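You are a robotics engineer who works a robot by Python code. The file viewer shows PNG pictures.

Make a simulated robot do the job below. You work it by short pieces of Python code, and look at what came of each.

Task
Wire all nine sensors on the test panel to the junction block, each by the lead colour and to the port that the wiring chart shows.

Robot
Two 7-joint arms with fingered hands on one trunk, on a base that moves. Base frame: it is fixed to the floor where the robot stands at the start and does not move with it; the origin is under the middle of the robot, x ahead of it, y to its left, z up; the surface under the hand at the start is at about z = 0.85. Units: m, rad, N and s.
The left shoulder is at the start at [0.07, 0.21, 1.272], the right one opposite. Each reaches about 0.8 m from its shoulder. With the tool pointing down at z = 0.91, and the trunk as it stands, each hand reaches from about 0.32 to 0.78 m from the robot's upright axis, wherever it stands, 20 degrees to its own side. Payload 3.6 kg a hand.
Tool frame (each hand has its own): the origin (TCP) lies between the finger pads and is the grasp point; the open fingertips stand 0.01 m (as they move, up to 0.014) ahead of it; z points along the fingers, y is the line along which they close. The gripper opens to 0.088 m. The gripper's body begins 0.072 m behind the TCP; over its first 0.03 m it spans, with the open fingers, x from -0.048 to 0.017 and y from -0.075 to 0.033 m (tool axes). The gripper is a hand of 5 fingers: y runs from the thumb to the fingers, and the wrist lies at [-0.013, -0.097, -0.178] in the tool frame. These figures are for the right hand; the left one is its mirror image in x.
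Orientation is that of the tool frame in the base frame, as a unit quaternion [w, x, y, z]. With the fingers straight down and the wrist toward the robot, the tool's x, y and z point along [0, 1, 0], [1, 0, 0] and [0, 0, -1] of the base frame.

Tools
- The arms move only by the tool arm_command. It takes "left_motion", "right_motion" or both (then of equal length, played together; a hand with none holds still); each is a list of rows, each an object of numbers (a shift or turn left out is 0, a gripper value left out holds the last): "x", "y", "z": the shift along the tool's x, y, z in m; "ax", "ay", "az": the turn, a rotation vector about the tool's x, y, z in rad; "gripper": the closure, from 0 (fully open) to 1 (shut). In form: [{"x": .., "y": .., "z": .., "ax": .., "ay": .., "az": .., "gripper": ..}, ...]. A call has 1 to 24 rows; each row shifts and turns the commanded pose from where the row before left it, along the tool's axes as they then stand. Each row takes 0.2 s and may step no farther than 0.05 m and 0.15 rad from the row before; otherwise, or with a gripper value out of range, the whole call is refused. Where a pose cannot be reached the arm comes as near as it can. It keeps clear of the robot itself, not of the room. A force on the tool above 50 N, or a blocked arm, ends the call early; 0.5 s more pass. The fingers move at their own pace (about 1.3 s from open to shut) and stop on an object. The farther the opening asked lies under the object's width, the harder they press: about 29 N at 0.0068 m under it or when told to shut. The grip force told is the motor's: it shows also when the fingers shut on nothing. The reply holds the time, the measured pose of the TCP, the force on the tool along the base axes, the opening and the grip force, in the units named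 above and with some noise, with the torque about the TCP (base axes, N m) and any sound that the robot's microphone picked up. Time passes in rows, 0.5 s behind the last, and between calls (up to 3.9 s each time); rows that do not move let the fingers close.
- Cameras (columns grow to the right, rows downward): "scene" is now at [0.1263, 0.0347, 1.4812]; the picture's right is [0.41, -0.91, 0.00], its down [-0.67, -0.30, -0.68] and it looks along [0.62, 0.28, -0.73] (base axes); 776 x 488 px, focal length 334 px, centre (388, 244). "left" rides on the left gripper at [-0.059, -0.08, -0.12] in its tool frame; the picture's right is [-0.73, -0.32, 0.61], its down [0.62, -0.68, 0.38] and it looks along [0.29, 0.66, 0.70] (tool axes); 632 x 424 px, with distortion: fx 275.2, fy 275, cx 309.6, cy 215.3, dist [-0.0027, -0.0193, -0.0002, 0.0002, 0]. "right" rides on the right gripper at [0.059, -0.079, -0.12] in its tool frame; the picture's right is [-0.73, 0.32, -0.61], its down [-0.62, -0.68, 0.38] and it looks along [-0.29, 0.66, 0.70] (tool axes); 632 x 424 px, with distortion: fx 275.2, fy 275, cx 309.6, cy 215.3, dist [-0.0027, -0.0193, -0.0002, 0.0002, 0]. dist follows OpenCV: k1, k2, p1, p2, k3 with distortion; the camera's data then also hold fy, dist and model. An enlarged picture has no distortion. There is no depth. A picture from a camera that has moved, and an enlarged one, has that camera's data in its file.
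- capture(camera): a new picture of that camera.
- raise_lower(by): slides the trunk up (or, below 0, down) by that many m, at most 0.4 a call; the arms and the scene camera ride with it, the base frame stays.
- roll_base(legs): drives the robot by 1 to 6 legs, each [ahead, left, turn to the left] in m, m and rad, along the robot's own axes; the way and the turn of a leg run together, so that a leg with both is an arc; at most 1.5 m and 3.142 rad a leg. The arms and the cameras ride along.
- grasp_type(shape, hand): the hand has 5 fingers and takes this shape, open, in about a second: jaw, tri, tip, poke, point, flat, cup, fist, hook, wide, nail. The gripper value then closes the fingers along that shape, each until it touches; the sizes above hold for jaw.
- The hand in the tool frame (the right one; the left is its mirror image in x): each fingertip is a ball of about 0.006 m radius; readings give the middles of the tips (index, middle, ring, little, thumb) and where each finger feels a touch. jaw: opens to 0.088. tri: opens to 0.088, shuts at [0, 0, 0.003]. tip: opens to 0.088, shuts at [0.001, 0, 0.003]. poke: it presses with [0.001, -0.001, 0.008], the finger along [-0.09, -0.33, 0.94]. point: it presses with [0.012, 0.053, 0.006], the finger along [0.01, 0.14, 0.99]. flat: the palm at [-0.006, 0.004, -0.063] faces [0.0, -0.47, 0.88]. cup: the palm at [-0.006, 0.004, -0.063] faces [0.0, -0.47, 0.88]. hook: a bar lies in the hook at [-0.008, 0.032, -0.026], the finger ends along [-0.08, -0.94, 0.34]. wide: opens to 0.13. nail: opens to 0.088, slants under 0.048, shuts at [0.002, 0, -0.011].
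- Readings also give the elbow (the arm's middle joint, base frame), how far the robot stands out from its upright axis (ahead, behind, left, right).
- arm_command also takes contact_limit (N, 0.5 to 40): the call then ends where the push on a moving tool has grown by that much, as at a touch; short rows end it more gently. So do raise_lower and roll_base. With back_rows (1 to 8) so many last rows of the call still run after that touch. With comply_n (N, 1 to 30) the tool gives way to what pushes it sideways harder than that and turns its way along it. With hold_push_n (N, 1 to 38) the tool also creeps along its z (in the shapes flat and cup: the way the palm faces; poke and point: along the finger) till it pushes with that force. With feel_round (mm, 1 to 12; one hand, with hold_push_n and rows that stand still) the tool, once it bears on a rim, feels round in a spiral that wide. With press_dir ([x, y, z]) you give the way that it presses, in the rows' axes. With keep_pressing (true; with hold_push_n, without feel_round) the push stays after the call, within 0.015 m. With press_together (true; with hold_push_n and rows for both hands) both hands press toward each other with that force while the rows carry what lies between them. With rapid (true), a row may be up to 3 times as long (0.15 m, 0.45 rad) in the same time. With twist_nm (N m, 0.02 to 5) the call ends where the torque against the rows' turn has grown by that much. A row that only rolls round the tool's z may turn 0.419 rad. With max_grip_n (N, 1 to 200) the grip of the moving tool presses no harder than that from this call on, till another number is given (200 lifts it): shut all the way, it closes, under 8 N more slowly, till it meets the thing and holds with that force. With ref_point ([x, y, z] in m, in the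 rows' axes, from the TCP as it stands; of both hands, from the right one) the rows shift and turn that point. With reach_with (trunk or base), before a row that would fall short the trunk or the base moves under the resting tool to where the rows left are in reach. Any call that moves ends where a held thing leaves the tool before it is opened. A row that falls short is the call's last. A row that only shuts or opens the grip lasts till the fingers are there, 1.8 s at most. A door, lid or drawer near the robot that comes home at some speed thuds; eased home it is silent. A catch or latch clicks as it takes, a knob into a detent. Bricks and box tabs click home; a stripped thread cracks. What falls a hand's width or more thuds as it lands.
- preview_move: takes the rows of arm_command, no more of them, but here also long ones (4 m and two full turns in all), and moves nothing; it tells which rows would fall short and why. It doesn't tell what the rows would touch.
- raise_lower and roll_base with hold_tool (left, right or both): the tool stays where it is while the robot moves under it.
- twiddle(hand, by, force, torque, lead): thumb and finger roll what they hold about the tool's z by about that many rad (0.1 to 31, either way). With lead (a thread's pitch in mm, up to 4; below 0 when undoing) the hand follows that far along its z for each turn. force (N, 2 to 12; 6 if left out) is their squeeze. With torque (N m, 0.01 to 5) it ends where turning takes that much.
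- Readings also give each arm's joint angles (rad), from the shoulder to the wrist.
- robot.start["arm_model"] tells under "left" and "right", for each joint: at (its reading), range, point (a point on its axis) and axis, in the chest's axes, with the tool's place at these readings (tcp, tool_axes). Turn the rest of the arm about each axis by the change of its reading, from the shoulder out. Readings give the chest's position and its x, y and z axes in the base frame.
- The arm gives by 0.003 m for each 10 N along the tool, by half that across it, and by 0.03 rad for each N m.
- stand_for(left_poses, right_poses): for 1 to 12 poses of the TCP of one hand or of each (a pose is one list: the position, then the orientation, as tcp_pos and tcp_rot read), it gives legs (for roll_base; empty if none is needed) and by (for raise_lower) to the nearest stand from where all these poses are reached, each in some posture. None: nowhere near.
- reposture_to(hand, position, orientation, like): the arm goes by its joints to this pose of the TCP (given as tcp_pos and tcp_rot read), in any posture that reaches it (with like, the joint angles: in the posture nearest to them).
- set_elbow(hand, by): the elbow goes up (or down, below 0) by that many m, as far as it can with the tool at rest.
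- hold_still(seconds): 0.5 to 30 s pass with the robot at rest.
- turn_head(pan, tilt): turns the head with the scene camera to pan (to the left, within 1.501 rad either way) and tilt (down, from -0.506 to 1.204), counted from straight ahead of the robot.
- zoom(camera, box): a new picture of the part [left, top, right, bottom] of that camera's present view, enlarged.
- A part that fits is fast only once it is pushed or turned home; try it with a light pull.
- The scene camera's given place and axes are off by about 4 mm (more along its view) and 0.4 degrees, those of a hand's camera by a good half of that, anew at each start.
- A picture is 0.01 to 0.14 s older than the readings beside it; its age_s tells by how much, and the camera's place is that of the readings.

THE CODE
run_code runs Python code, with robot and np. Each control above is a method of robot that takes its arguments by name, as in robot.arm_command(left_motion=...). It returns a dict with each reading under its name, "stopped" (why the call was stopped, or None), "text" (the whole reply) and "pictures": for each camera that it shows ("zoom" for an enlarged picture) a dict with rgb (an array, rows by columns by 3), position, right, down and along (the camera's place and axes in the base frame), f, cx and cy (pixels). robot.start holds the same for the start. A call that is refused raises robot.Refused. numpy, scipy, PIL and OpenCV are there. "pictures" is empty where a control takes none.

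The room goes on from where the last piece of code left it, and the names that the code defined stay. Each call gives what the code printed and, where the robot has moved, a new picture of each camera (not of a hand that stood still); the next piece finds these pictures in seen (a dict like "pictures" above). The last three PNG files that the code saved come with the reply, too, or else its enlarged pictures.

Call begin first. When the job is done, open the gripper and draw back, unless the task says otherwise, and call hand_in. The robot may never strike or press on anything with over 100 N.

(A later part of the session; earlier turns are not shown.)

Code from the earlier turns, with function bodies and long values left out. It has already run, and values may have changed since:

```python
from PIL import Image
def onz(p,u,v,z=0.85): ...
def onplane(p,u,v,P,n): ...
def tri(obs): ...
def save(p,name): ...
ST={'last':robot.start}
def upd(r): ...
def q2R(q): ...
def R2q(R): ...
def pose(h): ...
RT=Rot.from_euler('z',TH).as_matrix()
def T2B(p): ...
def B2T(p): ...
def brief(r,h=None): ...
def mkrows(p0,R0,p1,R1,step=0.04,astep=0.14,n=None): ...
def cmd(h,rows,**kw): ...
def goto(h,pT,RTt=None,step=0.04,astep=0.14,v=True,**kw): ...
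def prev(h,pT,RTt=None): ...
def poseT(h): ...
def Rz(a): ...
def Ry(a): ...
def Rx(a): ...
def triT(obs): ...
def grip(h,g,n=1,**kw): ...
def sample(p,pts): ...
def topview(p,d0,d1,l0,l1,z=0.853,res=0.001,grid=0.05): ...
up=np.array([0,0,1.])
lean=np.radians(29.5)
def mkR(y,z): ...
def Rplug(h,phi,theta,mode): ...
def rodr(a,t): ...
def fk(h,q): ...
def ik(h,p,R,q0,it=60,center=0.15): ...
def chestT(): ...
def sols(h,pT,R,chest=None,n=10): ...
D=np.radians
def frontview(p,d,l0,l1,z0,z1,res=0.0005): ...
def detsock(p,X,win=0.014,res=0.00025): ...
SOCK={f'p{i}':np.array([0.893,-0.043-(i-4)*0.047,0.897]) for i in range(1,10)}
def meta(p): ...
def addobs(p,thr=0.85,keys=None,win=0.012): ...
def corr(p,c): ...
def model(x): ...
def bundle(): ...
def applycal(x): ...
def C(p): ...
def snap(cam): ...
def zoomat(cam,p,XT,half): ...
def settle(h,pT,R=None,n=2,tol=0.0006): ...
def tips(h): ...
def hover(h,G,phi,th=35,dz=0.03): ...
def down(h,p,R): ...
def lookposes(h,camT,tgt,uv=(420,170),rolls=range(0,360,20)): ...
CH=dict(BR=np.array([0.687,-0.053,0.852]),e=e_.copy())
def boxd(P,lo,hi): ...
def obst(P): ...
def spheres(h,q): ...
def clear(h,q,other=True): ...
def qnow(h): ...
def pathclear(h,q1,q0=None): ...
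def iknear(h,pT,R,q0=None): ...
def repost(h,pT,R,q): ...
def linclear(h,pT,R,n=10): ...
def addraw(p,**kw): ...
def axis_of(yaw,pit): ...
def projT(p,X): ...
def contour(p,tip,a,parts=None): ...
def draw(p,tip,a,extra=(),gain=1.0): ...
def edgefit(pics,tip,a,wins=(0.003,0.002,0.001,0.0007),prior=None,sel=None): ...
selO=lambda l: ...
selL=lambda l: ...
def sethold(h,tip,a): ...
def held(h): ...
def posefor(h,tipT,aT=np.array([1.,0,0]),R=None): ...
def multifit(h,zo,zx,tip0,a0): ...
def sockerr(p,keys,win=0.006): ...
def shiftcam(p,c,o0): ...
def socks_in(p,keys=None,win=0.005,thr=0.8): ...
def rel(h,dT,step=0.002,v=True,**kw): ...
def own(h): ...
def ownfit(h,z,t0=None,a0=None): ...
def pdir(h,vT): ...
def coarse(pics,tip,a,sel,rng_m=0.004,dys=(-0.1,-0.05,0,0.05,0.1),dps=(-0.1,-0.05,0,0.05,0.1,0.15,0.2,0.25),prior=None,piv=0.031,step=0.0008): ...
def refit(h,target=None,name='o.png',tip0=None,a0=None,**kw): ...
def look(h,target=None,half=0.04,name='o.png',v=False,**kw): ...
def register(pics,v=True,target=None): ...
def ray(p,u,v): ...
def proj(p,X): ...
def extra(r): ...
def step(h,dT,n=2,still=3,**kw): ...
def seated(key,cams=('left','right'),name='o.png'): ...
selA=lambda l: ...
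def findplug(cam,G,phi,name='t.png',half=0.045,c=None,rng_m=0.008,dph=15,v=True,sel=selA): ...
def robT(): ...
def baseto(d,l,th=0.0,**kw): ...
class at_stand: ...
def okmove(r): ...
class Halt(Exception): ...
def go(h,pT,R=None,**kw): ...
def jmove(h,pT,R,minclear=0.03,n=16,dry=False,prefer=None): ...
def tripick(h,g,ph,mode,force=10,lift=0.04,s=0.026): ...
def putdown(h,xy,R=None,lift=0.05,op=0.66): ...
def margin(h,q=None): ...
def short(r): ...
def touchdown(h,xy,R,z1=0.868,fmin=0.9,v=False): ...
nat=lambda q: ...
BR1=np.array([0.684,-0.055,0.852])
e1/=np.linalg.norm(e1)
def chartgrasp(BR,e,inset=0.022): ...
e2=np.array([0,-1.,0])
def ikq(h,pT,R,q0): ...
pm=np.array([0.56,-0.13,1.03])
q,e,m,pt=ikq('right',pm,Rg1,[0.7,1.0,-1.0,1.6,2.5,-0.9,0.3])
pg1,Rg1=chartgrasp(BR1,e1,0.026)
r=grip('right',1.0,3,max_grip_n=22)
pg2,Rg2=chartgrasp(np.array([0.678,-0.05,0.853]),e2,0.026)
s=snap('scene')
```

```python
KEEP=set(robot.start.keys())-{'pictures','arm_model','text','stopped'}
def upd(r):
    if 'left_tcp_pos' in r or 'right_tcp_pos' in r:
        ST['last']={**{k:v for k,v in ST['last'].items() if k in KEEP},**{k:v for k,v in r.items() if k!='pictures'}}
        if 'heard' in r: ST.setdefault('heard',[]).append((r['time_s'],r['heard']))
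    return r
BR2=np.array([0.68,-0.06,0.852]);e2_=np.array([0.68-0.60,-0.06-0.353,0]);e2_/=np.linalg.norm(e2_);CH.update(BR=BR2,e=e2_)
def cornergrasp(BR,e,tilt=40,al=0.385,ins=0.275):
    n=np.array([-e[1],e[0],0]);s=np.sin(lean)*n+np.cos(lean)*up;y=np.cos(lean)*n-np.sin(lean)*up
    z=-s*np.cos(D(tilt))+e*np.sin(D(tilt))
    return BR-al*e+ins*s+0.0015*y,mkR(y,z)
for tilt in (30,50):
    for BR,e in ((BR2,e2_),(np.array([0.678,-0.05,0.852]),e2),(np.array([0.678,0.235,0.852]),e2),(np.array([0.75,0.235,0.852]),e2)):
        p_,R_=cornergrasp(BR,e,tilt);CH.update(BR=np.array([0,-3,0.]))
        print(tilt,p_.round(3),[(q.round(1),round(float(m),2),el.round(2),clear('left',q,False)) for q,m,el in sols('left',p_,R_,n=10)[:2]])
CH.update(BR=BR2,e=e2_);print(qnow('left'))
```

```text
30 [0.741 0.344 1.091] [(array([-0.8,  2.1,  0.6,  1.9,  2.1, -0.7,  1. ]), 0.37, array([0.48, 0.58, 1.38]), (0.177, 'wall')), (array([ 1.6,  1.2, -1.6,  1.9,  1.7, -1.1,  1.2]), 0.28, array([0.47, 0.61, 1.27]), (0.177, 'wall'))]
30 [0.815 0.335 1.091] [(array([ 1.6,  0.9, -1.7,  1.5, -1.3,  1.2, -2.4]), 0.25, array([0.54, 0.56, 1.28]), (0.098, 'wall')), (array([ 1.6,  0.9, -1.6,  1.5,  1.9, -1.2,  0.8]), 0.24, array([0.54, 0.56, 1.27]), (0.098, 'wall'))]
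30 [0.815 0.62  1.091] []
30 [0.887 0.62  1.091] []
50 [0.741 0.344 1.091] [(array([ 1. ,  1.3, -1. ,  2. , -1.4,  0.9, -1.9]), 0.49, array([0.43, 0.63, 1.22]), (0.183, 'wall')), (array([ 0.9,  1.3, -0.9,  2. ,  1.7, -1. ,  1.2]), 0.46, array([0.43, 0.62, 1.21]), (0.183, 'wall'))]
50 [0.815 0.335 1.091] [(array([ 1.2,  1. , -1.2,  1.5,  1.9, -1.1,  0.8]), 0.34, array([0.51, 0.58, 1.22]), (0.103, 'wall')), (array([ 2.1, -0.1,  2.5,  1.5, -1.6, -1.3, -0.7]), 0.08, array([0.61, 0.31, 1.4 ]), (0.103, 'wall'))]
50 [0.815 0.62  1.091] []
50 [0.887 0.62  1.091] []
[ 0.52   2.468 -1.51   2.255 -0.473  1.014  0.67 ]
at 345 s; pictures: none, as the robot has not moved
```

```python
CH.update(BR=np.array([0,-3,0.]))
for tilt,al in ((40,0.24),(55,0.24)):
    for BR,e in ((BR2,e2_),(np.array([0.678,-0.05,0.852]),e2),(np.array([0.678,0.235,0.852]),e2),(np.array([0.755,0.235,0.852]),e2)):
        p_,R_=cornergrasp(BR,e,tilt,al,0.28)
        with at_stand(0.30,0.15):
            print(tilt,p_.round(3),[(q.round(1),round(float(m),2),el.round(2),clear('left',q,False)) for q,m,el in sols('left',p_,R_,n=10)[:2]])
CH.update(BR=BR2,e=e2_)
```

```text
40 [0.771 0.202 1.095] [(array([ 1.6,  0.9, -1.6,  2. , -1.7,  1. , -1.3]), 0.46, array([0.59, 0.58, 1.27]), (0.09, 'sens')), (array([ 1.5,  0.9, -1.5,  2. ,  1.4, -1. ,  1.8]), 0.42, array([0.59, 0.58, 1.25]), (0.09, 'sens'))]
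40 [0.817 0.19  1.095] [(array([ 1.6,  0.7, -1.6,  1.7, -1.5,  1. , -1.8]), 0.45, array([0.61, 0.54, 1.26]), (0.039, 'sens')), (array([ 1.5,  0.7, -1.5,  1.7,  1.6, -1. ,  1.4]), 0.41, array([0.61, 0.54, 1.25]), (0.039, 'sens'))]
40 [0.817 0.475 1.095] [(array([ 1.5,  1.2, -1.5,  1.4,  2. , -1.2,  0.5]), 0.18, array([0.51, 0.63, 1.26]), (0.098, 'wall')), (array([-1. ,  2.1,  0.6,  1.4, -0.6,  1. , -2.9]), 0.15, array([0.52, 0.62, 1.34]), (0.098, 'wall'))]
40 [0.894 0.475 1.095] [(array([ 1.5,  0.9, -1.5,  0.9, -1. ,  1.3, -2.8]), 0.1, array([0.58, 0.58, 1.26]), (0.021, 'wall')), (array([ 1.5,  0.9, -1.5,  0.9,  2.1, -1.3,  0.4]), 0.09, array([0.58, 0.58, 1.26]), (0.021, 'wall'))]
55 [0.771 0.202 1.095] [(array([ 1.3,  1. , -1.5,  2.1, -1.9,  0.8, -1.2]), 0.38, array([0.56, 0.6 , 1.23]), (0.097, 'sens')), (array([ 1.1,  1. , -1.2,  2.1,  1.2, -0.9,  1.9]), 0.38, array([0.55, 0.59, 1.19]), (0.097, 'sens'))]
55 [0.817 0.19  1.095] [(array([ 1.3,  0.8, -1.4,  1.8, -1.6,  0.8, -1.7]), 0.6, array([0.59, 0.57, 1.22]), (0.045, 'sens')), (array([ 1.2,  0.8, -1.3,  1.8,  1.5, -0.9,  1.5]), 0.53, array([0.59, 0.56, 1.2 ]), (0.045, 'sens'))]
55 [0.817 0.475 1.095] [(array([ 1.1,  1.2, -1.1,  1.4, -1. ,  1.2, -2.6]), 0.23, array([0.49, 0.64, 1.22]), (0.102, 'wall')), (array([ 1.1,  1.2, -1.1,  1.4,  2.1, -1.2,  0.6]), 0.22, array([0.49, 0.64, 1.22]), (0.102, 'wall'))]
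55 [0.894 0.475 1.095] [(array([ 1.3,  1. , -1.3,  0.9, -1. ,  1.3, -2.7]), 0.14, array([0.56, 0.59, 1.23]), (0.025, 'wall')), (array([ 1.3,  0.9, -1.2,  0.9,  2.1, -1.3,  0.4]), 0.12, array([0.56, 0.59, 1.22]), (0.025, 'wall'))]
at 345 s; pictures: none, as the robot has not moved
```

```python
CH.update(BR=np.array([0,-3,0.]))
for zc in (1.33,1.38):
  with at_stand(0.30,0.15,zc):
    for BR,e in ((BR2,e2_),(np.array([0.678,0.235,0.852]),e2),(np.array([0.75,0.235,0.852]),e2)):
        p_,R_=cornergrasp(BR,e,30,0.23,0.285)
        print(zc,p_.round(3),[(q.round(1),round(float(m),2),el.round(2),clear('left',q,False)) for q,m,el in sols('left',p_,R_,n=8)[:2]])
        p_,R_=chartgrasp(BR,e,0.026)
        print('    R',[(q.round(1),round(float(m),2)) for q,m,el in sols('right',p_,R_,n=8)[:2]])
CH.update(BR=BR2,e=e2_)
```

```text
1.33 [0.775 0.193 1.099] [(array([ 1.5,  0.7, -1.7,  1.9, -1.8,  1. , -1.4]), 0.43, array([0.61, 0.55, 1.32]), (0.077, 'sens')), (array([ 1.5,  0.7, -1.6,  1.9,  1.3, -1. ,  1.7]), 0.38, array([0.61, 0.55, 1.31]), (0.077, 'sens'))]
    R [(array([ 1.1,  1. , -2. ,  1.5,  0.4,  0.7,  2.6]), 0.42), (array([ 0.1,  0.6, -0.2,  1.5,  1.9, -1. ,  0.4]), 0.4)]
1.33 [0.82  0.465 1.099] [(array([ 1.4,  1.1, -1.5,  1.4,  1.9, -1.2,  0.5]), 0.24, array([0.52, 0.62, 1.31]), (0.093, 'wall')), (array([ 1.4,  1.1, -1.5,  1.4, -1.3,  1.2, -2.6]), 0.24, array([0.52, 0.62, 1.31]), (0.093, 'wall'))]
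    R [(array([ 0.3,  0.3, -0.9,  1.6,  0.8, -0.3,  1.5]), 0.69), (array([ 1. ,  0.4, -1.9,  1.6, -0.9, -0.5, -2.2]), 0.65)]
1.33 [0.892 0.465 1.099] [(array([ 1.5,  0.9, -1.5,  1. , -1.2,  1.2, -2.8]), 0.17, array([0.59, 0.57, 1.31]), (0.021, 'wall')), (array([ 1.4,  0.9, -1.5,  1. ,  1.9, -1.3,  0.3]), 0.16, array([0.59, 0.57, 1.3 ]), (0.021, 'wall'))]
    R [(array([ 0.9,  0.4, -1.7,  1.4, -1.2, -0.2, -2. ]), 0.76), (array([ 0.6,  0.3, -1.1,  1.4, -1.9,  0.2, -1.7]), 0.7)]
1.38 [0.775 0.193 1.099] [(array([ 1.4,  0.7, -1.7,  1.9, -1.9,  1. , -1.4]), 0.46, array([0.61, 0.54, 1.33]), (0.077, 'sens')), (array([ 1.3,  0.7, -1.6,  1.9,  1.2, -1. ,  1.7]), 0.4, array([0.61, 0.54, 1.32]), (0.077, 'sens'))]
    R [(array([ 0.9,  0.9, -1.9,  1.3,  0.4,  0.8,  2.5]), 0.47), (array([ 0.1,  0.6, -0.3,  1.3,  2. , -1.1,  0.3]), 0.36)]
1.38 [0.82  0.465 1.099] [(array([ 1.2,  1.1, -1.4,  1.4,  1.8, -1.1,  0.5]), 0.3, array([0.53, 0.62, 1.33]), (0.093, 'wall')), (array([ 1.8, -0.1,  2.3,  1.4, -1.6, -1.3, -1. ]), 0.14, array([0.67, 0.36, 1.43]), (0.093, 'wall'))]
    R [(array([ 0.3,  0.3, -1. ,  1.4, -2. ,  0.1, -1.9]), 0.7), (array([ 0.2,  0.2, -0.8,  1.4,  1.2, -0.3,  1. ]), 0.61)]
1.38 [0.892 0.465 1.099] [(array([ 1.3,  0.8, -1.4,  0.9,  1.9, -1.2,  0.3]), 0.21, array([0.59, 0.56, 1.32]), (0.021, 'wall')), (array([ 1.3,  0.8, -1.5,  0.9, -1.2,  1.2, -2.9]), 0.13, array([0.59, 0.56, 1.33]), (0.021, 'wall'))]
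    R [(array([ 0.8,  0.3, -1.6,  1.1,  1.1,  0.2,  1.8]), 0.68), (array([ 0.9,  0.3, -1.7,  1.1, -1.8, -0.2, -1.4]), 0.68)]
at 345 s; pictures: none, as the robot has not moved
```

```python
r=upd(robot.raise_lower(by=0.07,hold_tool='right'));brief(r)
baseto(0.30,0.145,hold_tool='right')
r=upd(robot.grasp_type(shape='jaw',hand='left'));grip('left',0.4,2)
s=snap('scene');Image.fromarray(topview(s,0.5,1.0,-0.15,0.75,res=0.001,grid=0.05)).save('t.png')
pl,Rl=cornergrasp(BR2,e2_,30,0.23,0.285)
go('left',[0.50,0.50,1.16],None)
jmove('left',pl-0.09*Rl[:,2],Rl,dry=True,prefer=lambda q:-0.3*(q[4]<0))
```

```text
t=347.0 stop=None
 left T=[0.3689 0.5397 1.1182] F=[ 0.1  0.3 -0.2] w=0.0303 g=0.0 q=[0.518, 2.47, -1.508, 2.255, -0.471, 1.016, 0.668]
 right T=[ 0.7533 -0.0238  0.9829] F=[0.7 2.  4.3] w=0.0001 g=21.3 q=[0.26, 0.855, -0.752, 1.552, 2.388, -0.492, 0.281]
  right_touch: [[0.0059, 0.001, 0.0018], [-0.0097, -0.0005, 0.0036], [-0.0234, -0.001, -0.0011], [-0.0361, 0.0011, -0.0096], [-0.0008, -0.0041, 0.0031]]
base [ 0.2989  0.1466 -0.001 ] None {}
   [ 1.7   0.85 -1.71  1.86 -1.53  1.05 -1.65] 0.36 (-0.011, 'chart') -10.07
   [ 1.66  0.86 -1.66  1.86  1.6  -1.08  1.49] 0.33 (0.068, 'chart') 0.23
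   [-0.98  2.45  0.81  1.86  1.96 -0.67  1.38] 0.11 (0.078, 'chart') -0.3
at 352 s; pictures: scene, left, t.png
```

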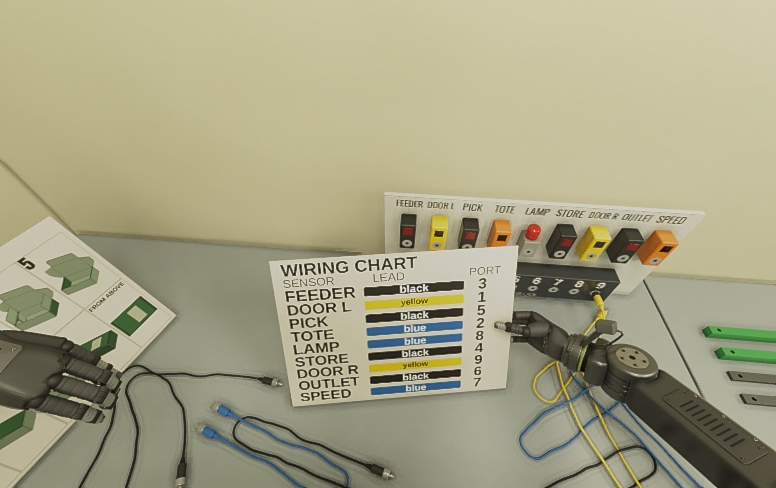

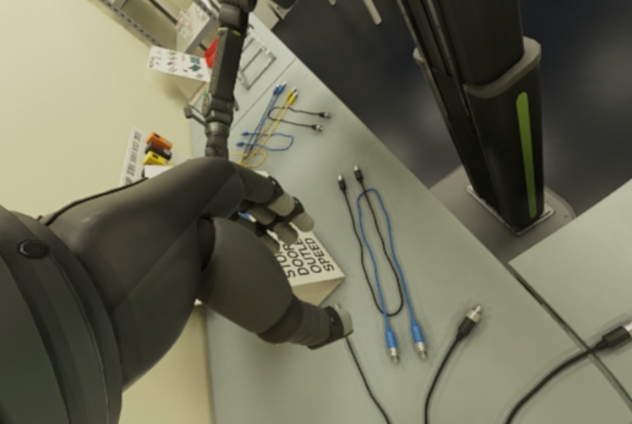

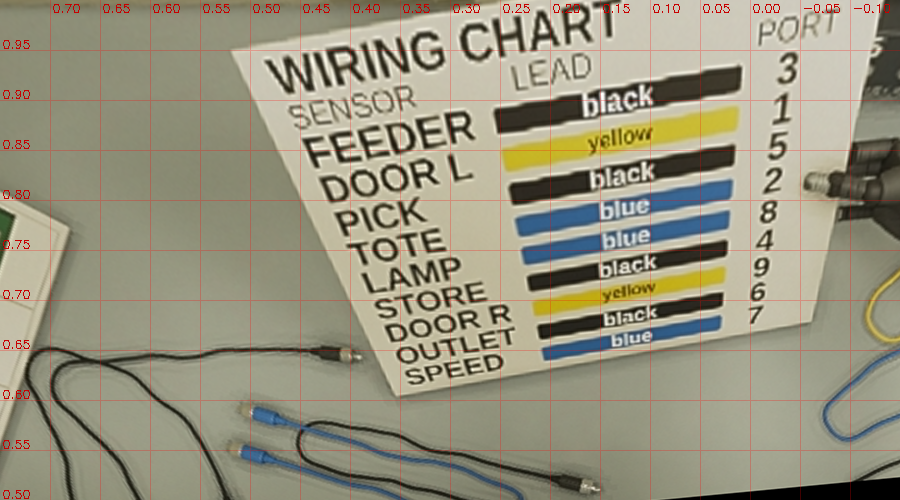

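```python
BR2=np.array([0.678,-0.061,0.852]);e2_=np.array([0.678-0.603,-0.061-0.353,0]);e2_/=np.linalg.norm(e2_);CH.update(BR=BR2,e=e2_)
pl,Rl=cornergrasp(BR2,e2_,30,0.23,0.283)
jmove('left',pl-0.09*Rl[:,2],Rl,prefer=lambda q:-0.3*(q[4]<0))
go('left',pl,Rl,step=0.01,contact_limit=5)
r=grip('left',1.0,3,max_grip_n=15);r=upd(robot.hold_still(seconds=0.6));brief(r)
```

```text
jmove left [ 1.65  0.85 -1.66  1.85  1.6  -1.08  1.48] 0.34 (0.066, 'chart') -> [ 1.6   0.86 -1.59  1.87  1.56 -1.11  1.49] None
t=362.8 stop=None
 left T=[0.7759 0.19   1.0967] F=[1.1 1.6 0. ] w=0.0 g=15.1 q=[1.496, 0.752, -1.679, 1.944, 1.332, -1.004, 1.719]
 right T=[ 0.7534 -0.0261  0.9839] F=[-1.1 -1.7  4.5] w=0.0001 g=22.4 q=[0.094, 0.929, -0.634, 1.642, 2.447, -0.515, 0.197]
  left_touch: [[-0.0099, -0.0005, 0.0042], [0.0085, 0.0004, 0.0034], [0.0234, -0.0009, -0.0018], [0.0353, -0.0015, -0.0099], [-0.0007, -0.0026, 0.0024]]
  right_touch: [[0.0027, 0.0002, 0.0015], [-0.0091, -0.0003, 0.0031], [-0.0232, -0.0011, 0.0007], [-0.037, -0.0003, -0.0096], [-0.0005, -0.0035, 0.0031]]
at 363 s; pictures: scene, left
```

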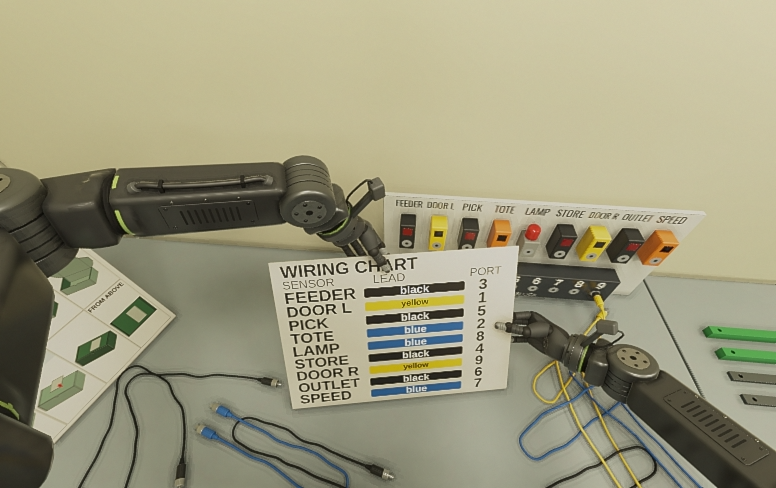

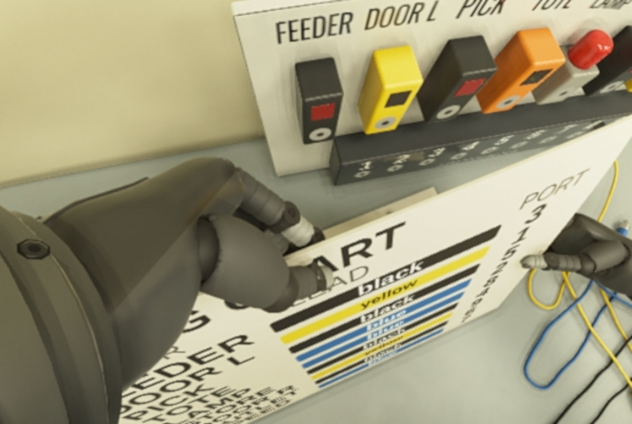

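```python
def both(pl,Rl,pr,Rr,n,**kw):
    rows={}
    for h,p,R in (('left',pl,Rl),('right',pr,Rr)):
        p0,R0=pose(h);rows[h+'_motion']=mkrows(p0,R0,T2B(p),RT@R,n=n)
    r=upd(robot.arm_command(**rows,**kw))
    if r['stopped'] or short(r): brief(r);raise Halt('both stopped')
    return r
def shift2(dT,n,rot=0,rot_right=True,**kw):
    (pl,Rl),(pr,Rr)=poseT('left'),poseT('right');Q=Rz(rot)
    both(pr+Q@(pl-pr)+dT,Q@Rl,pr+dT,Q@Rr if rot_right else Rr,n,**kw)
    r=upd(robot.hold_still(seconds=0.5))
    print('L',poseT('left')[0],B2T(r['left_mean force']).round(1),'R',poseT('right')[0],B2T(r['right_mean force']).round(1),round(margin('left'),2),round(margin('right'),2))
shift2(np.array([0,0,0.003]),2)
shift2(np.array([-0.004,0.01,0]),10,rot=-np.arctan2(e2_[0],-e2_[1]),rot_right=False,contact_limit=10)
s=snap('scene');Image.fromarray(topview(s,0.5,1.0,-0.15,0.75,res=0.001,grid=0.05)).save('t.png')
```

```text
L [0.7766 0.188  1.0988] [ 0.4  0.2 -1.6] R [ 0.7524 -0.0244  0.9863] [-0.2  0.5  1. ] 0.41 0.42
L [0.8107 0.1916 1.0994] [-1.  -1.5 -4.2] R [ 0.7491 -0.0137  0.9856] [1.2 2.  2.6] 0.4 0.43
at 369 s; pictures: scene, right, left, t.png
```

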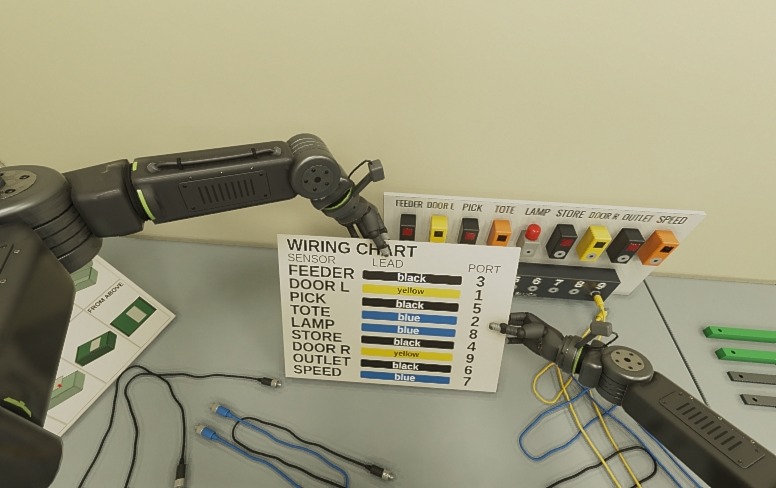

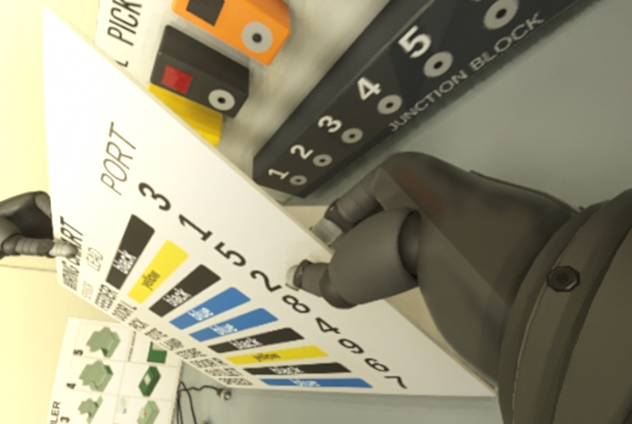

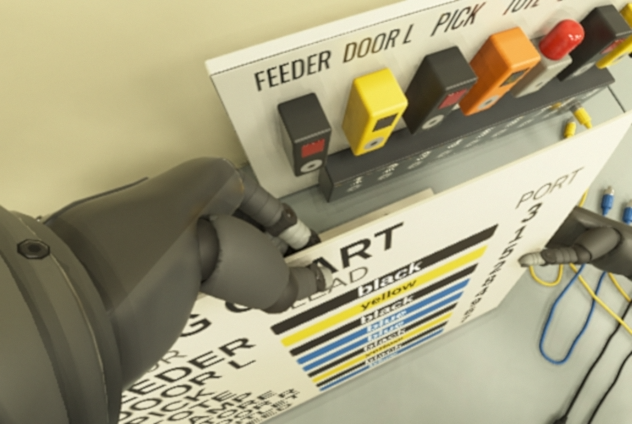

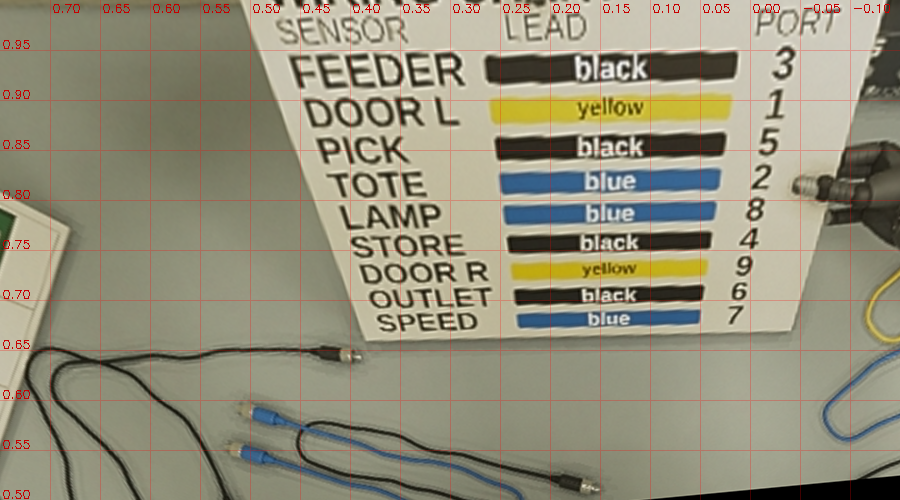

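```python
shift2(np.array([0.012,0.005,0]),3,contact_limit=10)
shift2(np.array([0.0,0.135,0]),14,contact_limit=10)
shift2(np.array([0.0,0.13,0]),14,contact_limit=10)
s=snap('scene');Image.fromarray(topview(s,0.5,1.0,-0.15,0.8,res=0.001,grid=0.05)).save('t.png')
```

```text
L [0.8215 0.1972 1.1008] [-0.4 -2.  -4. ] R [ 0.7606 -0.0079  0.986 ] [0.  1.  2.7] 0.4 0.46
L [0.8233 0.3329 1.1016] [-1.1 -2.5 -4.3] R [0.7608 0.125  0.9859] [0.7 2.3 1.5] 0.36 0.71
L [0.8242 0.4629 1.102 ] [-0.9 -2.6 -4.2] R [0.7611 0.2592 0.9849] [1.2 2.8 2.1] 0.25 0.5
at 383 s; pictures: scene, right, left, t.png
```

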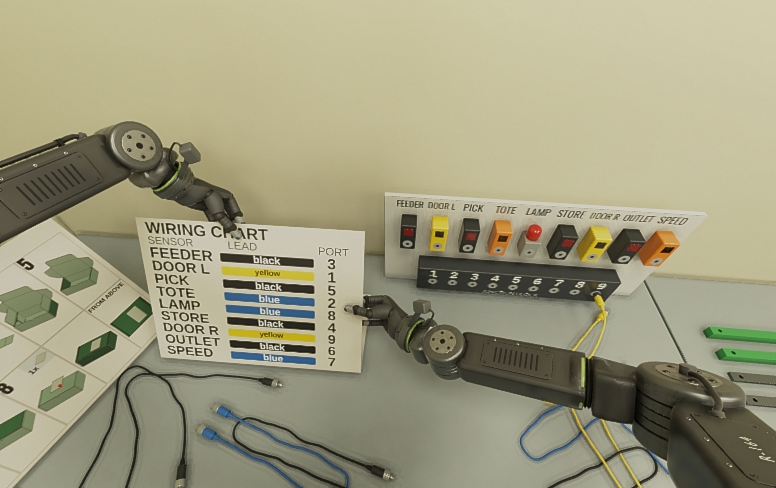

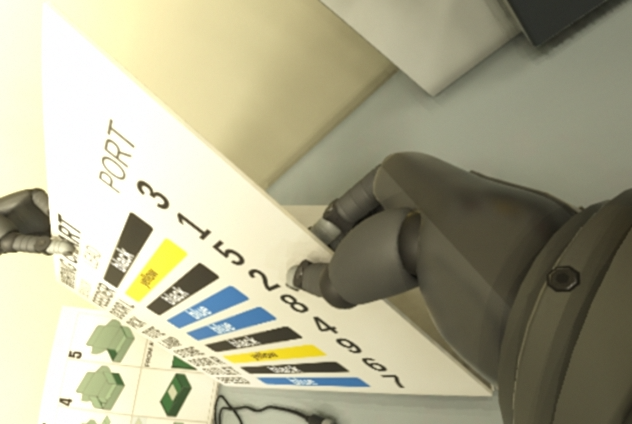

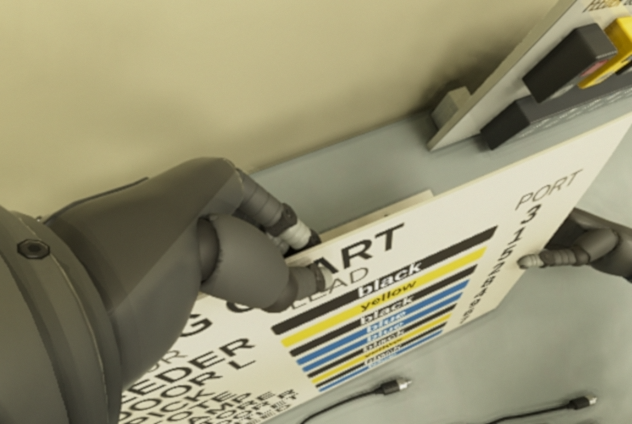

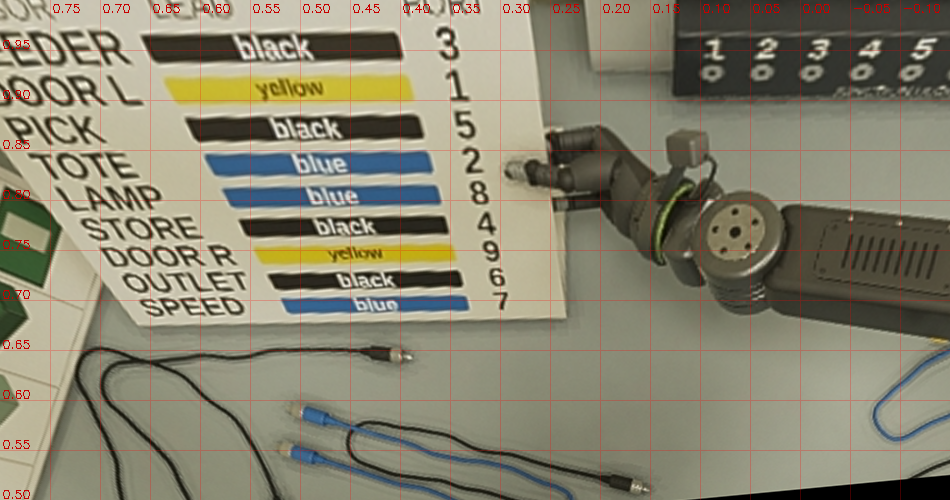

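```python
shift2(np.array([0.06,0.0,0]),8,contact_limit=10)
shift2(np.array([0.0,0.0,-0.002]),2)
r=upd(robot.arm_command(left_motion=[dict(gripper=0.72)]*3,right_motion=[dict(gripper=0.65)]*3));brief(r)
pl,Rl=poseT('left');go('left',pl-0.05*Rl[:,2],Rl,step=0.01);go('left',[0.78,0.46,1.22],Rl)
pr,Rr=poseT('right');go('right',pr+[0,-0.05,0],Rr,step=0.01);go('right',[0.72,0.08,1.02],Rr)
upd(robot.hold_still(seconds=0.5))
s=snap('scene');Image.fromarray(topview(s,0.5,1.0,-0.15,0.8,res=0.001,grid=0.05)).save('t.png')
print(addraw(snap('right')),addraw(snap('left')),addraw(s))
```

```text
L [0.8829 0.4631 1.1015] [-0.6 -1.6 -4. ] R [0.8201 0.2572 0.9836] [0.8 1.6 1.6] 0.2 0.54
L [0.8846 0.463  1.0992] [ 0.2  2.7 -0.9] R [0.8192 0.2576 0.982 ] [-1.3 -0.8  4.6] 0.2 0.56
t=392.1 stop=None
 left T=[0.8833 0.4614 1.0976] F=[ 0.2  0.1 -0.7] w=0.0244 g=0.0 q=[1.445, 0.922, -1.559, 1.1, 1.939, -1.211, 0.379]
 right T=[0.8206 0.2559 0.9834] F=[-0.  -0.5 -0.3] w=0.0299 g=0.1 q=[0.771, 0.38, -1.454, 1.388, 2.306, 0.08, 0.559]
  left joints allow a turn about the tool's z of: [0.698, -1.047]
  right joints allow a turn about the tool's z of: [1.745, -0.175]
['p1', 'p2', 'p3', 'p4', 'FEEDER', 'DOOR L'] [] ['p1', 'p2', 'p3', 'p4', 'p5', 'p6', 'p7', 'p8', 'FEEDER', 'DOOR L', 'PICK', 'TOTE', 'LAMP', 'STORE', 'DOOR R', 'OUTLET', 'SPEED']
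at 399 s; pictures: scene, right, left, t.png
```

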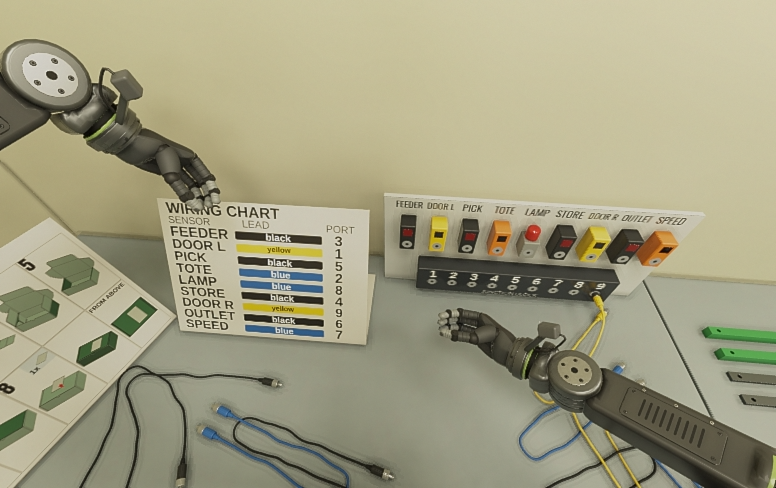

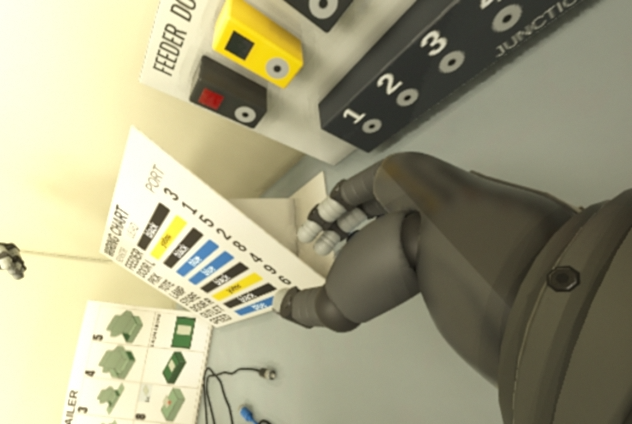

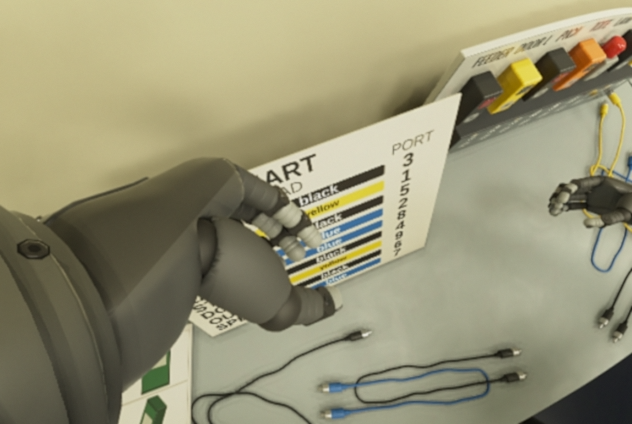

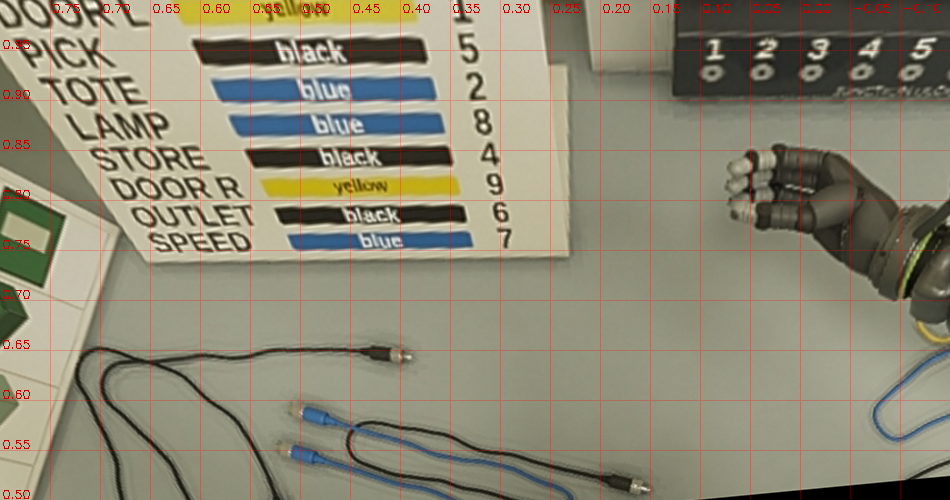

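```python
x,e=bundle();applycal(x)
CH.update(BR=np.array([0.743,0.232,0.852]),e=np.array([0.014,-1,0]))
def clearP(h,q,P2=None,r2=None,extra_boxes=()):
    P,rad=spheres(h,q);o={k:float((v-rad).min()) for k,v in obst(P).items()}
    for i,(lo,hi) in enumerate(extra_boxes): o[f'box{i}']=float((boxd(P,np.array(lo),np.array(hi))-rad).min())
    if P2 is not None: o['arm']=float((np.linalg.norm(P[:,None]-P2[None],axis=2)-rad[:,None]-r2[None]).min())
    k=min(o,key=o.get);return round(o[k],3),k
def handsph(h,p,R):
    sx=1 if h=='right' else -1
    L=(([-0.013,-0.097,-0.178],0.05),([-0.013,-0.065,-0.135],0.04),([-0.013,-0.03,-0.09],0.035),([-0.013,0.005,-0.065],0.033),([0,0.03,-0.04],0.017),([-0.035,0.03,-0.045],0.015),([0.059,-0.079,-0.125],0.025),([0.015,0.0,-0.025],0.018))
    return np.array([p+R@(np.array(v)*[sx,1,1]) for v,r in L]),np.array([r for v,r in L])
PLUGBOX=[([0.84,-0.29,0.85],[0.9,0.11,0.915])]
def viewsearch(key,stand,top=3,boxes=PLUGBOX):
    X=SOCK[key];Rr=Rplug('right',0,D(42),'m');pr=X-[0.03,0,-0.004];out=[]
    with at_stand(*stand):
        qr,_,_,_=ikq('right',pr,Rr,[1.1,0.9,-1.6,1.3,-0.5,0.45,0.7]);P2,r2=spheres('right',qr)
        for back in (0.07,0.10,0.14,0.19):
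            for side in (0.22,0.27):
                for upz in (0.05,0.09):
                    cam=X+[-back,side,upz]
                    for uv in ((430,150),(500,200),(400,90)):
                        for a,p,R in lookposes('left',cam,X-[0.02,0,0],uv,range(0,360,30)):
                            P,rad=handsph('left',p,R);o=min(float((v-rad).min()) for v in obst(P).values())
                            o=min([o,float((np.linalg.norm(P[:,None]-P2[None],axis=2)-rad[:,None]-r2[None]).min())]+[float((boxd(P,np.array(lo),np.array(hi))-rad).min()) for lo,hi in boxes])
                            if o>0.025: out.append((back+0.3*upz+0.1*side-0.5*min(o,0.05),back,side,upz,uv,a,p,R))
        out.sort(key=lambda t:t[0]);res=[]
        for sc,back,side,upz,uv,a,p,R in out[:150]:
            c,Rc=chestT();q,er,mg,_=ik('left',Rc.T@(p-c),Rc.T@R,np.array([1.1,0.5,-1.5,1.5,-0.3,-0.4,0.3]),it=25,center=0.05)
            if er<0.002 and mg>0.2:
                cl=clearP('left',q,P2,r2,boxes)
                if cl[0]>0.025: res.append((back,side,upz,uv,a,p.round(3),q.round(1),round(float(mg),2),cl))
            if len(res)>=top: break
    return qr.round(1),res
for key in ('p8','p4','p1','SPEED','TOTE','FEEDER'):
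    qr,res=viewsearch(key,(0.28,0.02,1.30));print(key,qr)
    for t in res: print('   ',t)
```

```text
yaw 0.00578192440377508 p5 [ 0.8934 -0.0914  0.9031] 0.046178507376181975 lamp [ 0.8974 -0.0916  1.0236] 0.06213639192073402
cc [[-0.0009  0.0012 -0.0005 -0.0011 -0.0023  0.0039]
 [ 0.0025 -0.0007 -0.0018 -0.0003  0.0027  0.0012]
 [ 0.0026 -0.0015 -0.0016  0.0048  0.0011 -0.0006]]
norm res: median 0.4169542522935738 max [1.8131 1.8242 1.8255 1.9854 2.0319]
p8 [ 1.1  0.9 -1.7  1.4 -0.6  0.3  0.8]
    (0.07, 0.22, 0.09, (500, 200), 120, array([ 0.787, -0.161,  0.999]), array([ 0.9,  0.2, -1.2,  1.2, -1.1,  0.7, -0.3]), 0.57, (0.053, 'sens'))
    (0.07, 0.22, 0.09, (500, 200), 150, array([ 0.764, -0.15 ,  0.959]), array([ 0.8,  0.2, -1.2,  1.2, -1.4,  0.8, -0.7]), 0.58, (0.051, 'sens'))
    (0.07, 0.22, 0.09, (400, 90), 180, array([ 0.767, -0.154,  0.981]), array([ 1.2,  0.1, -2.1,  1.1, -2.4, -0.7,  0.6]), 0.43, (0.05, 'sens'))
p4 [ 1.4  0.5 -2.2  1.5 -0.5 -0.2  1.1]
    (0.07, 0.22, 0.09, (400, 90), 120, array([0.844, 0.026, 1.035]), array([ 0.5,  0.5, -0.7,  1.5, -1.1,  0.7, -0.4]), 0.7, (0.031, 'chart'))
    (0.07, 0.22, 0.09, (430, 150), 120, array([0.834, 0.021, 1.016]), array([ 0.7,  0.6, -1. ,  1.5, -1. ,  0.7, -0.2]), 0.7, (0.03, 'chart'))
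    (0.07, 0.22, 0.09, (400, 90), 150, array([0.798, 0.023, 1.017]), array([ 0.4,  0.4, -0.6,  1.4, -1.1,  0.9, -1. ]), 0.47, (0.03, 'chart'))
p1 [ 1.5  0.1 -2.4  1.3 -0.2 -0.3  1.2]
    (0.14, 0.22, 0.09, (500, 200), 120, array([0.797, 0.169, 1.03 ]), array([ 0.5,  0.9, -0.8,  1.6, -0.6,  0.8, -0.1]), 0.59, (0.037, 'chart'))
    (0.14, 0.22, 0.09, (500, 200), 150, array([0.759, 0.158, 1.005]), array([ 0.4,  1. , -0.8,  1.7, -0.8,  0.8, -0.5]), 0.58, (0.038, 'chart'))
    (0.14, 0.22, 0.09, (430, 150), 180, array([0.788, 0.163, 1.014]), array([ 0.2,  0.8, -0.6,  1.7, -1. ,  0.7, -0.5]), 0.75, (0.038, 'chart'))
SPEED [ 1.4  1.2 -1.7  1.4 -0.6  0.6  0.9]
    (0.07, 0.22, 0.05, (500, 200), 120, array([ 0.794, -0.269,  1.105]), array([ 1. , -0.1, -1.2,  1. , -1. ,  0.7, -0.3]), 0.29, (0.047, 'sens'))
    (0.07, 0.22, 0.05, (500, 200), 150, array([ 0.771, -0.265,  1.065]), array([ 0.9, -0.1, -1.2,  1.1, -1.3,  0.7, -0.6]), 0.31, (0.046, 'sens'))
    (0.07, 0.22, 0.05, (500, 200), 90, array([ 0.833, -0.265,  1.13 ]), array([ 1.1, -0.2, -1.2,  0.9, -0.7,  0.7, -0. ]), 0.25, (0.048, 'sens'))
TOTE [ 1.9  0.4 -2.5  1.7 -0.4 -0.2  1.4]
    (0.07, 0.22, 0.05, (400, 90), 120, array([0.852, 0.052, 1.139]), array([ 0.5,  0.5, -0.6,  1.7, -1. ,  0.7, -0.2]), 0.74, (0.029, 'arm'))
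    (0.07, 0.22, 0.05, (430, 150), 120, array([0.838, 0.043, 1.122]), array([ 0.7,  0.7, -0.8,  1.6, -0.9,  0.7, -0.1]), 0.68, (0.031, 'chart'))
    (0.07, 0.22, 0.05, (500, 200), 90, array([0.832, 0.045, 1.13 ]), array([ 0.9,  0.7, -1. ,  1.5, -0.6,  0.9,  0. ]), 0.46, (0.031, 'chart'))
FEEDER [ 1.9 -0.2 -2.5  1.4  0.1 -0.3  1.3]
    (0.07, 0.22, 0.09, (430, 150), 120, array([0.837, 0.223, 1.137]), array([ 0.9,  1.1, -0.9,  1.5, -0.6,  1.1, -0.3]), 0.36, (0.033, 'chart'))
    (0.07, 0.22, 0.09, (400, 90), 120, array([0.847, 0.228, 1.155]), array([ 0.6,  1. , -0.6,  1.6, -0.7,  1. , -0.4]), 0.44, (0.033, 'chart'))
    (0.07, 0.22, 0.09, (430, 150), 150, array([0.8  , 0.223, 1.117]), array([ 0.6,  1. , -0.7,  1.5, -0.7,  1.2, -0.8]), 0.25, (0.031, 'chart'))
at 399 s; pictures: none, as the robot has not moved
```

```python
def viewpose(key,boxes=None,v=True,opts=None):
    boxes=PLUGBOX if boxes is None else boxes
    X=SOCK[key];Rr=Rplug('right',0,D(42),'m');pr=X-[0.03,0,-0.004]
    qr,_,_,_=ikq('right',pr,Rr,[1.1,0.9,-1.6,1.3,-0.5,0.45,0.7]);P2,r2=spheres('right',qr);best=None
    for back,side,upz in opts or ((0.09,0.24,0.07),(0.10,0.23,0.09),(0.14,0.23,0.07),(0.14,0.22,0.09),(0.18,0.22,0.09)):
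        for uv in ((480,180),(430,150)):
            for a,p,R in lookposes('left',X+[-back,side,upz],X-[0.02,0,0],uv,(120,135,105,150)):
                c,Rc=chestT();q,er,mg,_=ik('left',Rc.T@(p-c),Rc.T@R,np.array([0.9,0.5,-1.2,1.4,-1.0,0.7,-0.2]),it=25,center=0.05)
                if er>0.002 or mg<0.2: continue
                cl=clearP('left',q,P2,r2,boxes)
                if cl[0]>0.035:
                    if v: print('view',key,(back,side,upz),uv,a,p.round(3),q.round(1),round(float(mg),2),cl)
                    return p,R,q
    raise Halt('no view pose')
r=upd(robot.grasp_type(shape='fist',hand='left'));r=upd(robot.grasp_type(shape='tip',hand='right'));grip('right',0.68,2)
go('left',[0.74,0.36,1.22]);go('right',[0.68,-0.05,1.10])
baseto(0.12,0.0)
upd(robot.raise_lower(by=-0.045))
pv,Rv,qv=None,None,None
with at_stand(0.27,-0.02): pv,Rv,qv=viewpose('p8')
ST['Rv']=Rv
pmL=np.array([0.55,0.22,1.15]);q,e,m,_=ikq('left',pmL,Rv,[0.9,1.0,-1.0,1.8,-0.8,0.9,-0.2]);print(q,e,m,pathclear('left',q))
pmR=np.array([0.55,-0.25,1.05]);q2,e,m,_=ikq('right',pmR,Rplug('right',0,D(45),'m'),[1.2,1.1,-1.6,1.7,-0.6,0.3,0.8]);print(q2,e,m,pathclear('right',q2))
```

```text
base [ 0.1248  0.0014 -0.006 ] None {}
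view p8 (0.09, 0.24, 0.07) (480, 180) 120 [ 0.797 -0.141  1.009] [ 0.8  0.3 -1.1  1.3 -0.9  0.6 -0.3] 0.73 (0.044, 'box0')
[ 0.5058  1.4558 -0.7849  1.9182 -0.2386  1.0546 -0.5727] 2.252192463850025e-16 0.3591363031947028 (0.19, 'chart')
[ 2.1696  1.5824 -2.5656  2.3054 -1.7025  0.3194  1.9415] 2.0428301157081747e-16 0.0 (0.138, 'table')
at 411 s; pictures: scene, right, left
```

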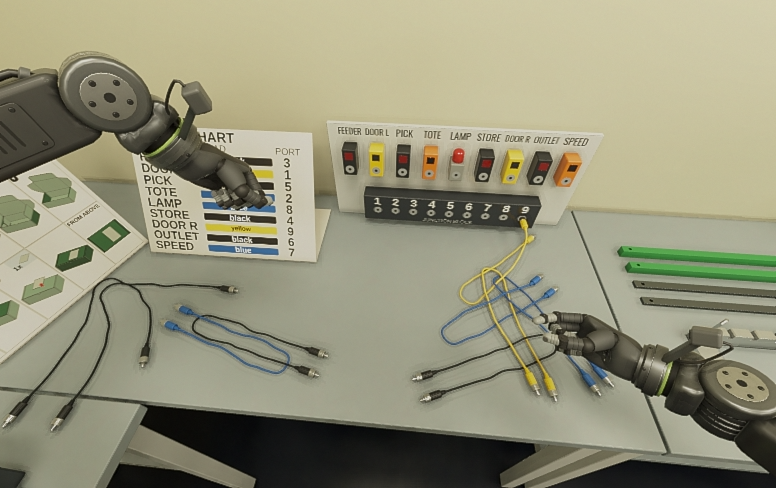

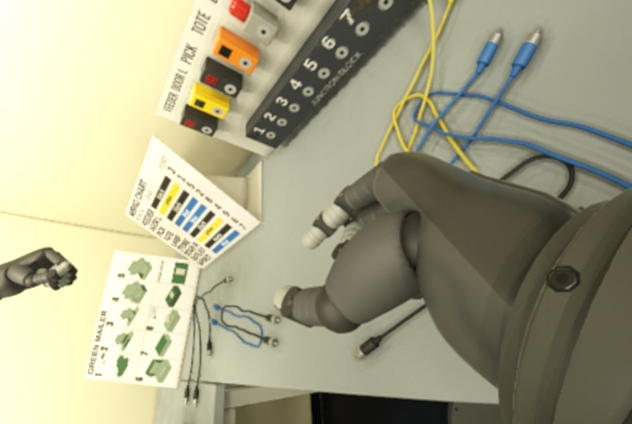

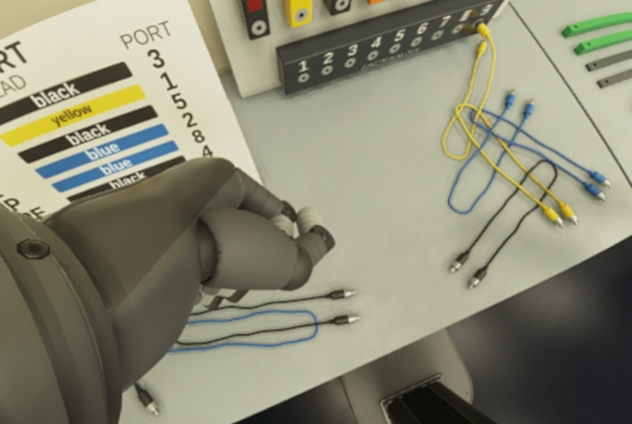

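```python
def seedmove(h,pT,R,seed,minclear=0.04):
    c,Rc=chestT();q,e,m,_=ik(h,Rc.T@(np.array(pT)-c),Rc.T@R,np.array(seed,float),center=0.03);pc=pathclear(h,q)
    print('seedmove',h,q.round(2),round(e,4),round(float(m),2),pc)
    if e>0.002 or pc[0]<minclear: raise Halt('seedmove')
    r=upd(robot.reposture_to(hand=h,position=[float(v) for v in T2B(pT)],orientation=R2q(RT@R),like=[float(v) for v in q]));print('  ->',qnow(h).round(2),r['stopped'])
SEEDR=[1.1,0.9,-1.5,1.4,-0.6,0.3,0.8];SEEDL=[0.9,0.5,-1.2,1.4,-1.0,0.7,-0.2]
seedmove('left',[0.62,0.10,1.15],Rv,SEEDL)
seedmove('right',[0.68,-0.28,1.03],Rplug('right',0,D(45),'m'),SEEDR)
baseto(0.23,-0.02)
def hover(h,G,phi,th=45,dz=0.03,s=0.030):
    R=Rplug(h,D(phi),D(th),'m');a=axis_of(D(phi),0);p=np.array([G[0],G[1],0.858])+a*(0.030-s)-0.003*R[:,2];p[2]=0.8605+dz
    go(h,p,R);return p,R
s=snap('scene');g,ph=findplug('scene',[0.737,-0.295],-47,c=s,name=None,rng_m=0.012)
go('right',[0.74,-0.29,0.95],Rplug('right',D(ph),D(45),'m'))
p,R=hover('right',g,ph);upd(robot.hold_still(seconds=0.5));print(qnow('right'))
g,ph=findplug('right',g,ph)
```

```text
seedmove left [ 0.81  1.03 -0.94  1.84 -0.61  0.85 -0.21] 0.0 0.56 (0.187, 'chart')
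  -> [ 0.83  1.04 -0.98  1.86 -0.58  0.83 -0.22] None
seedmove right [ 1.33  1.25 -1.66  1.77 -1.07  0.39  1.34] 0.0 0.75 (0.128, 'table')
  -> [ 1.26  1.26 -1.6   1.77 -1.09  0.4   1.34] None
base [ 0.2251 -0.019  -0.008 ] None {}
plug scene [ 0.737  -0.2942  0.857 ] -47.1 score 0.44 161 0.9
[ 1.223  0.979 -2.073  1.913 -0.216 -0.929  0.944]
plug right [ 0.7355 -0.2934  0.857 ] -46.3 score 0.52 153 0.84
at 426 s; pictures: scene, right, left, t.png
```

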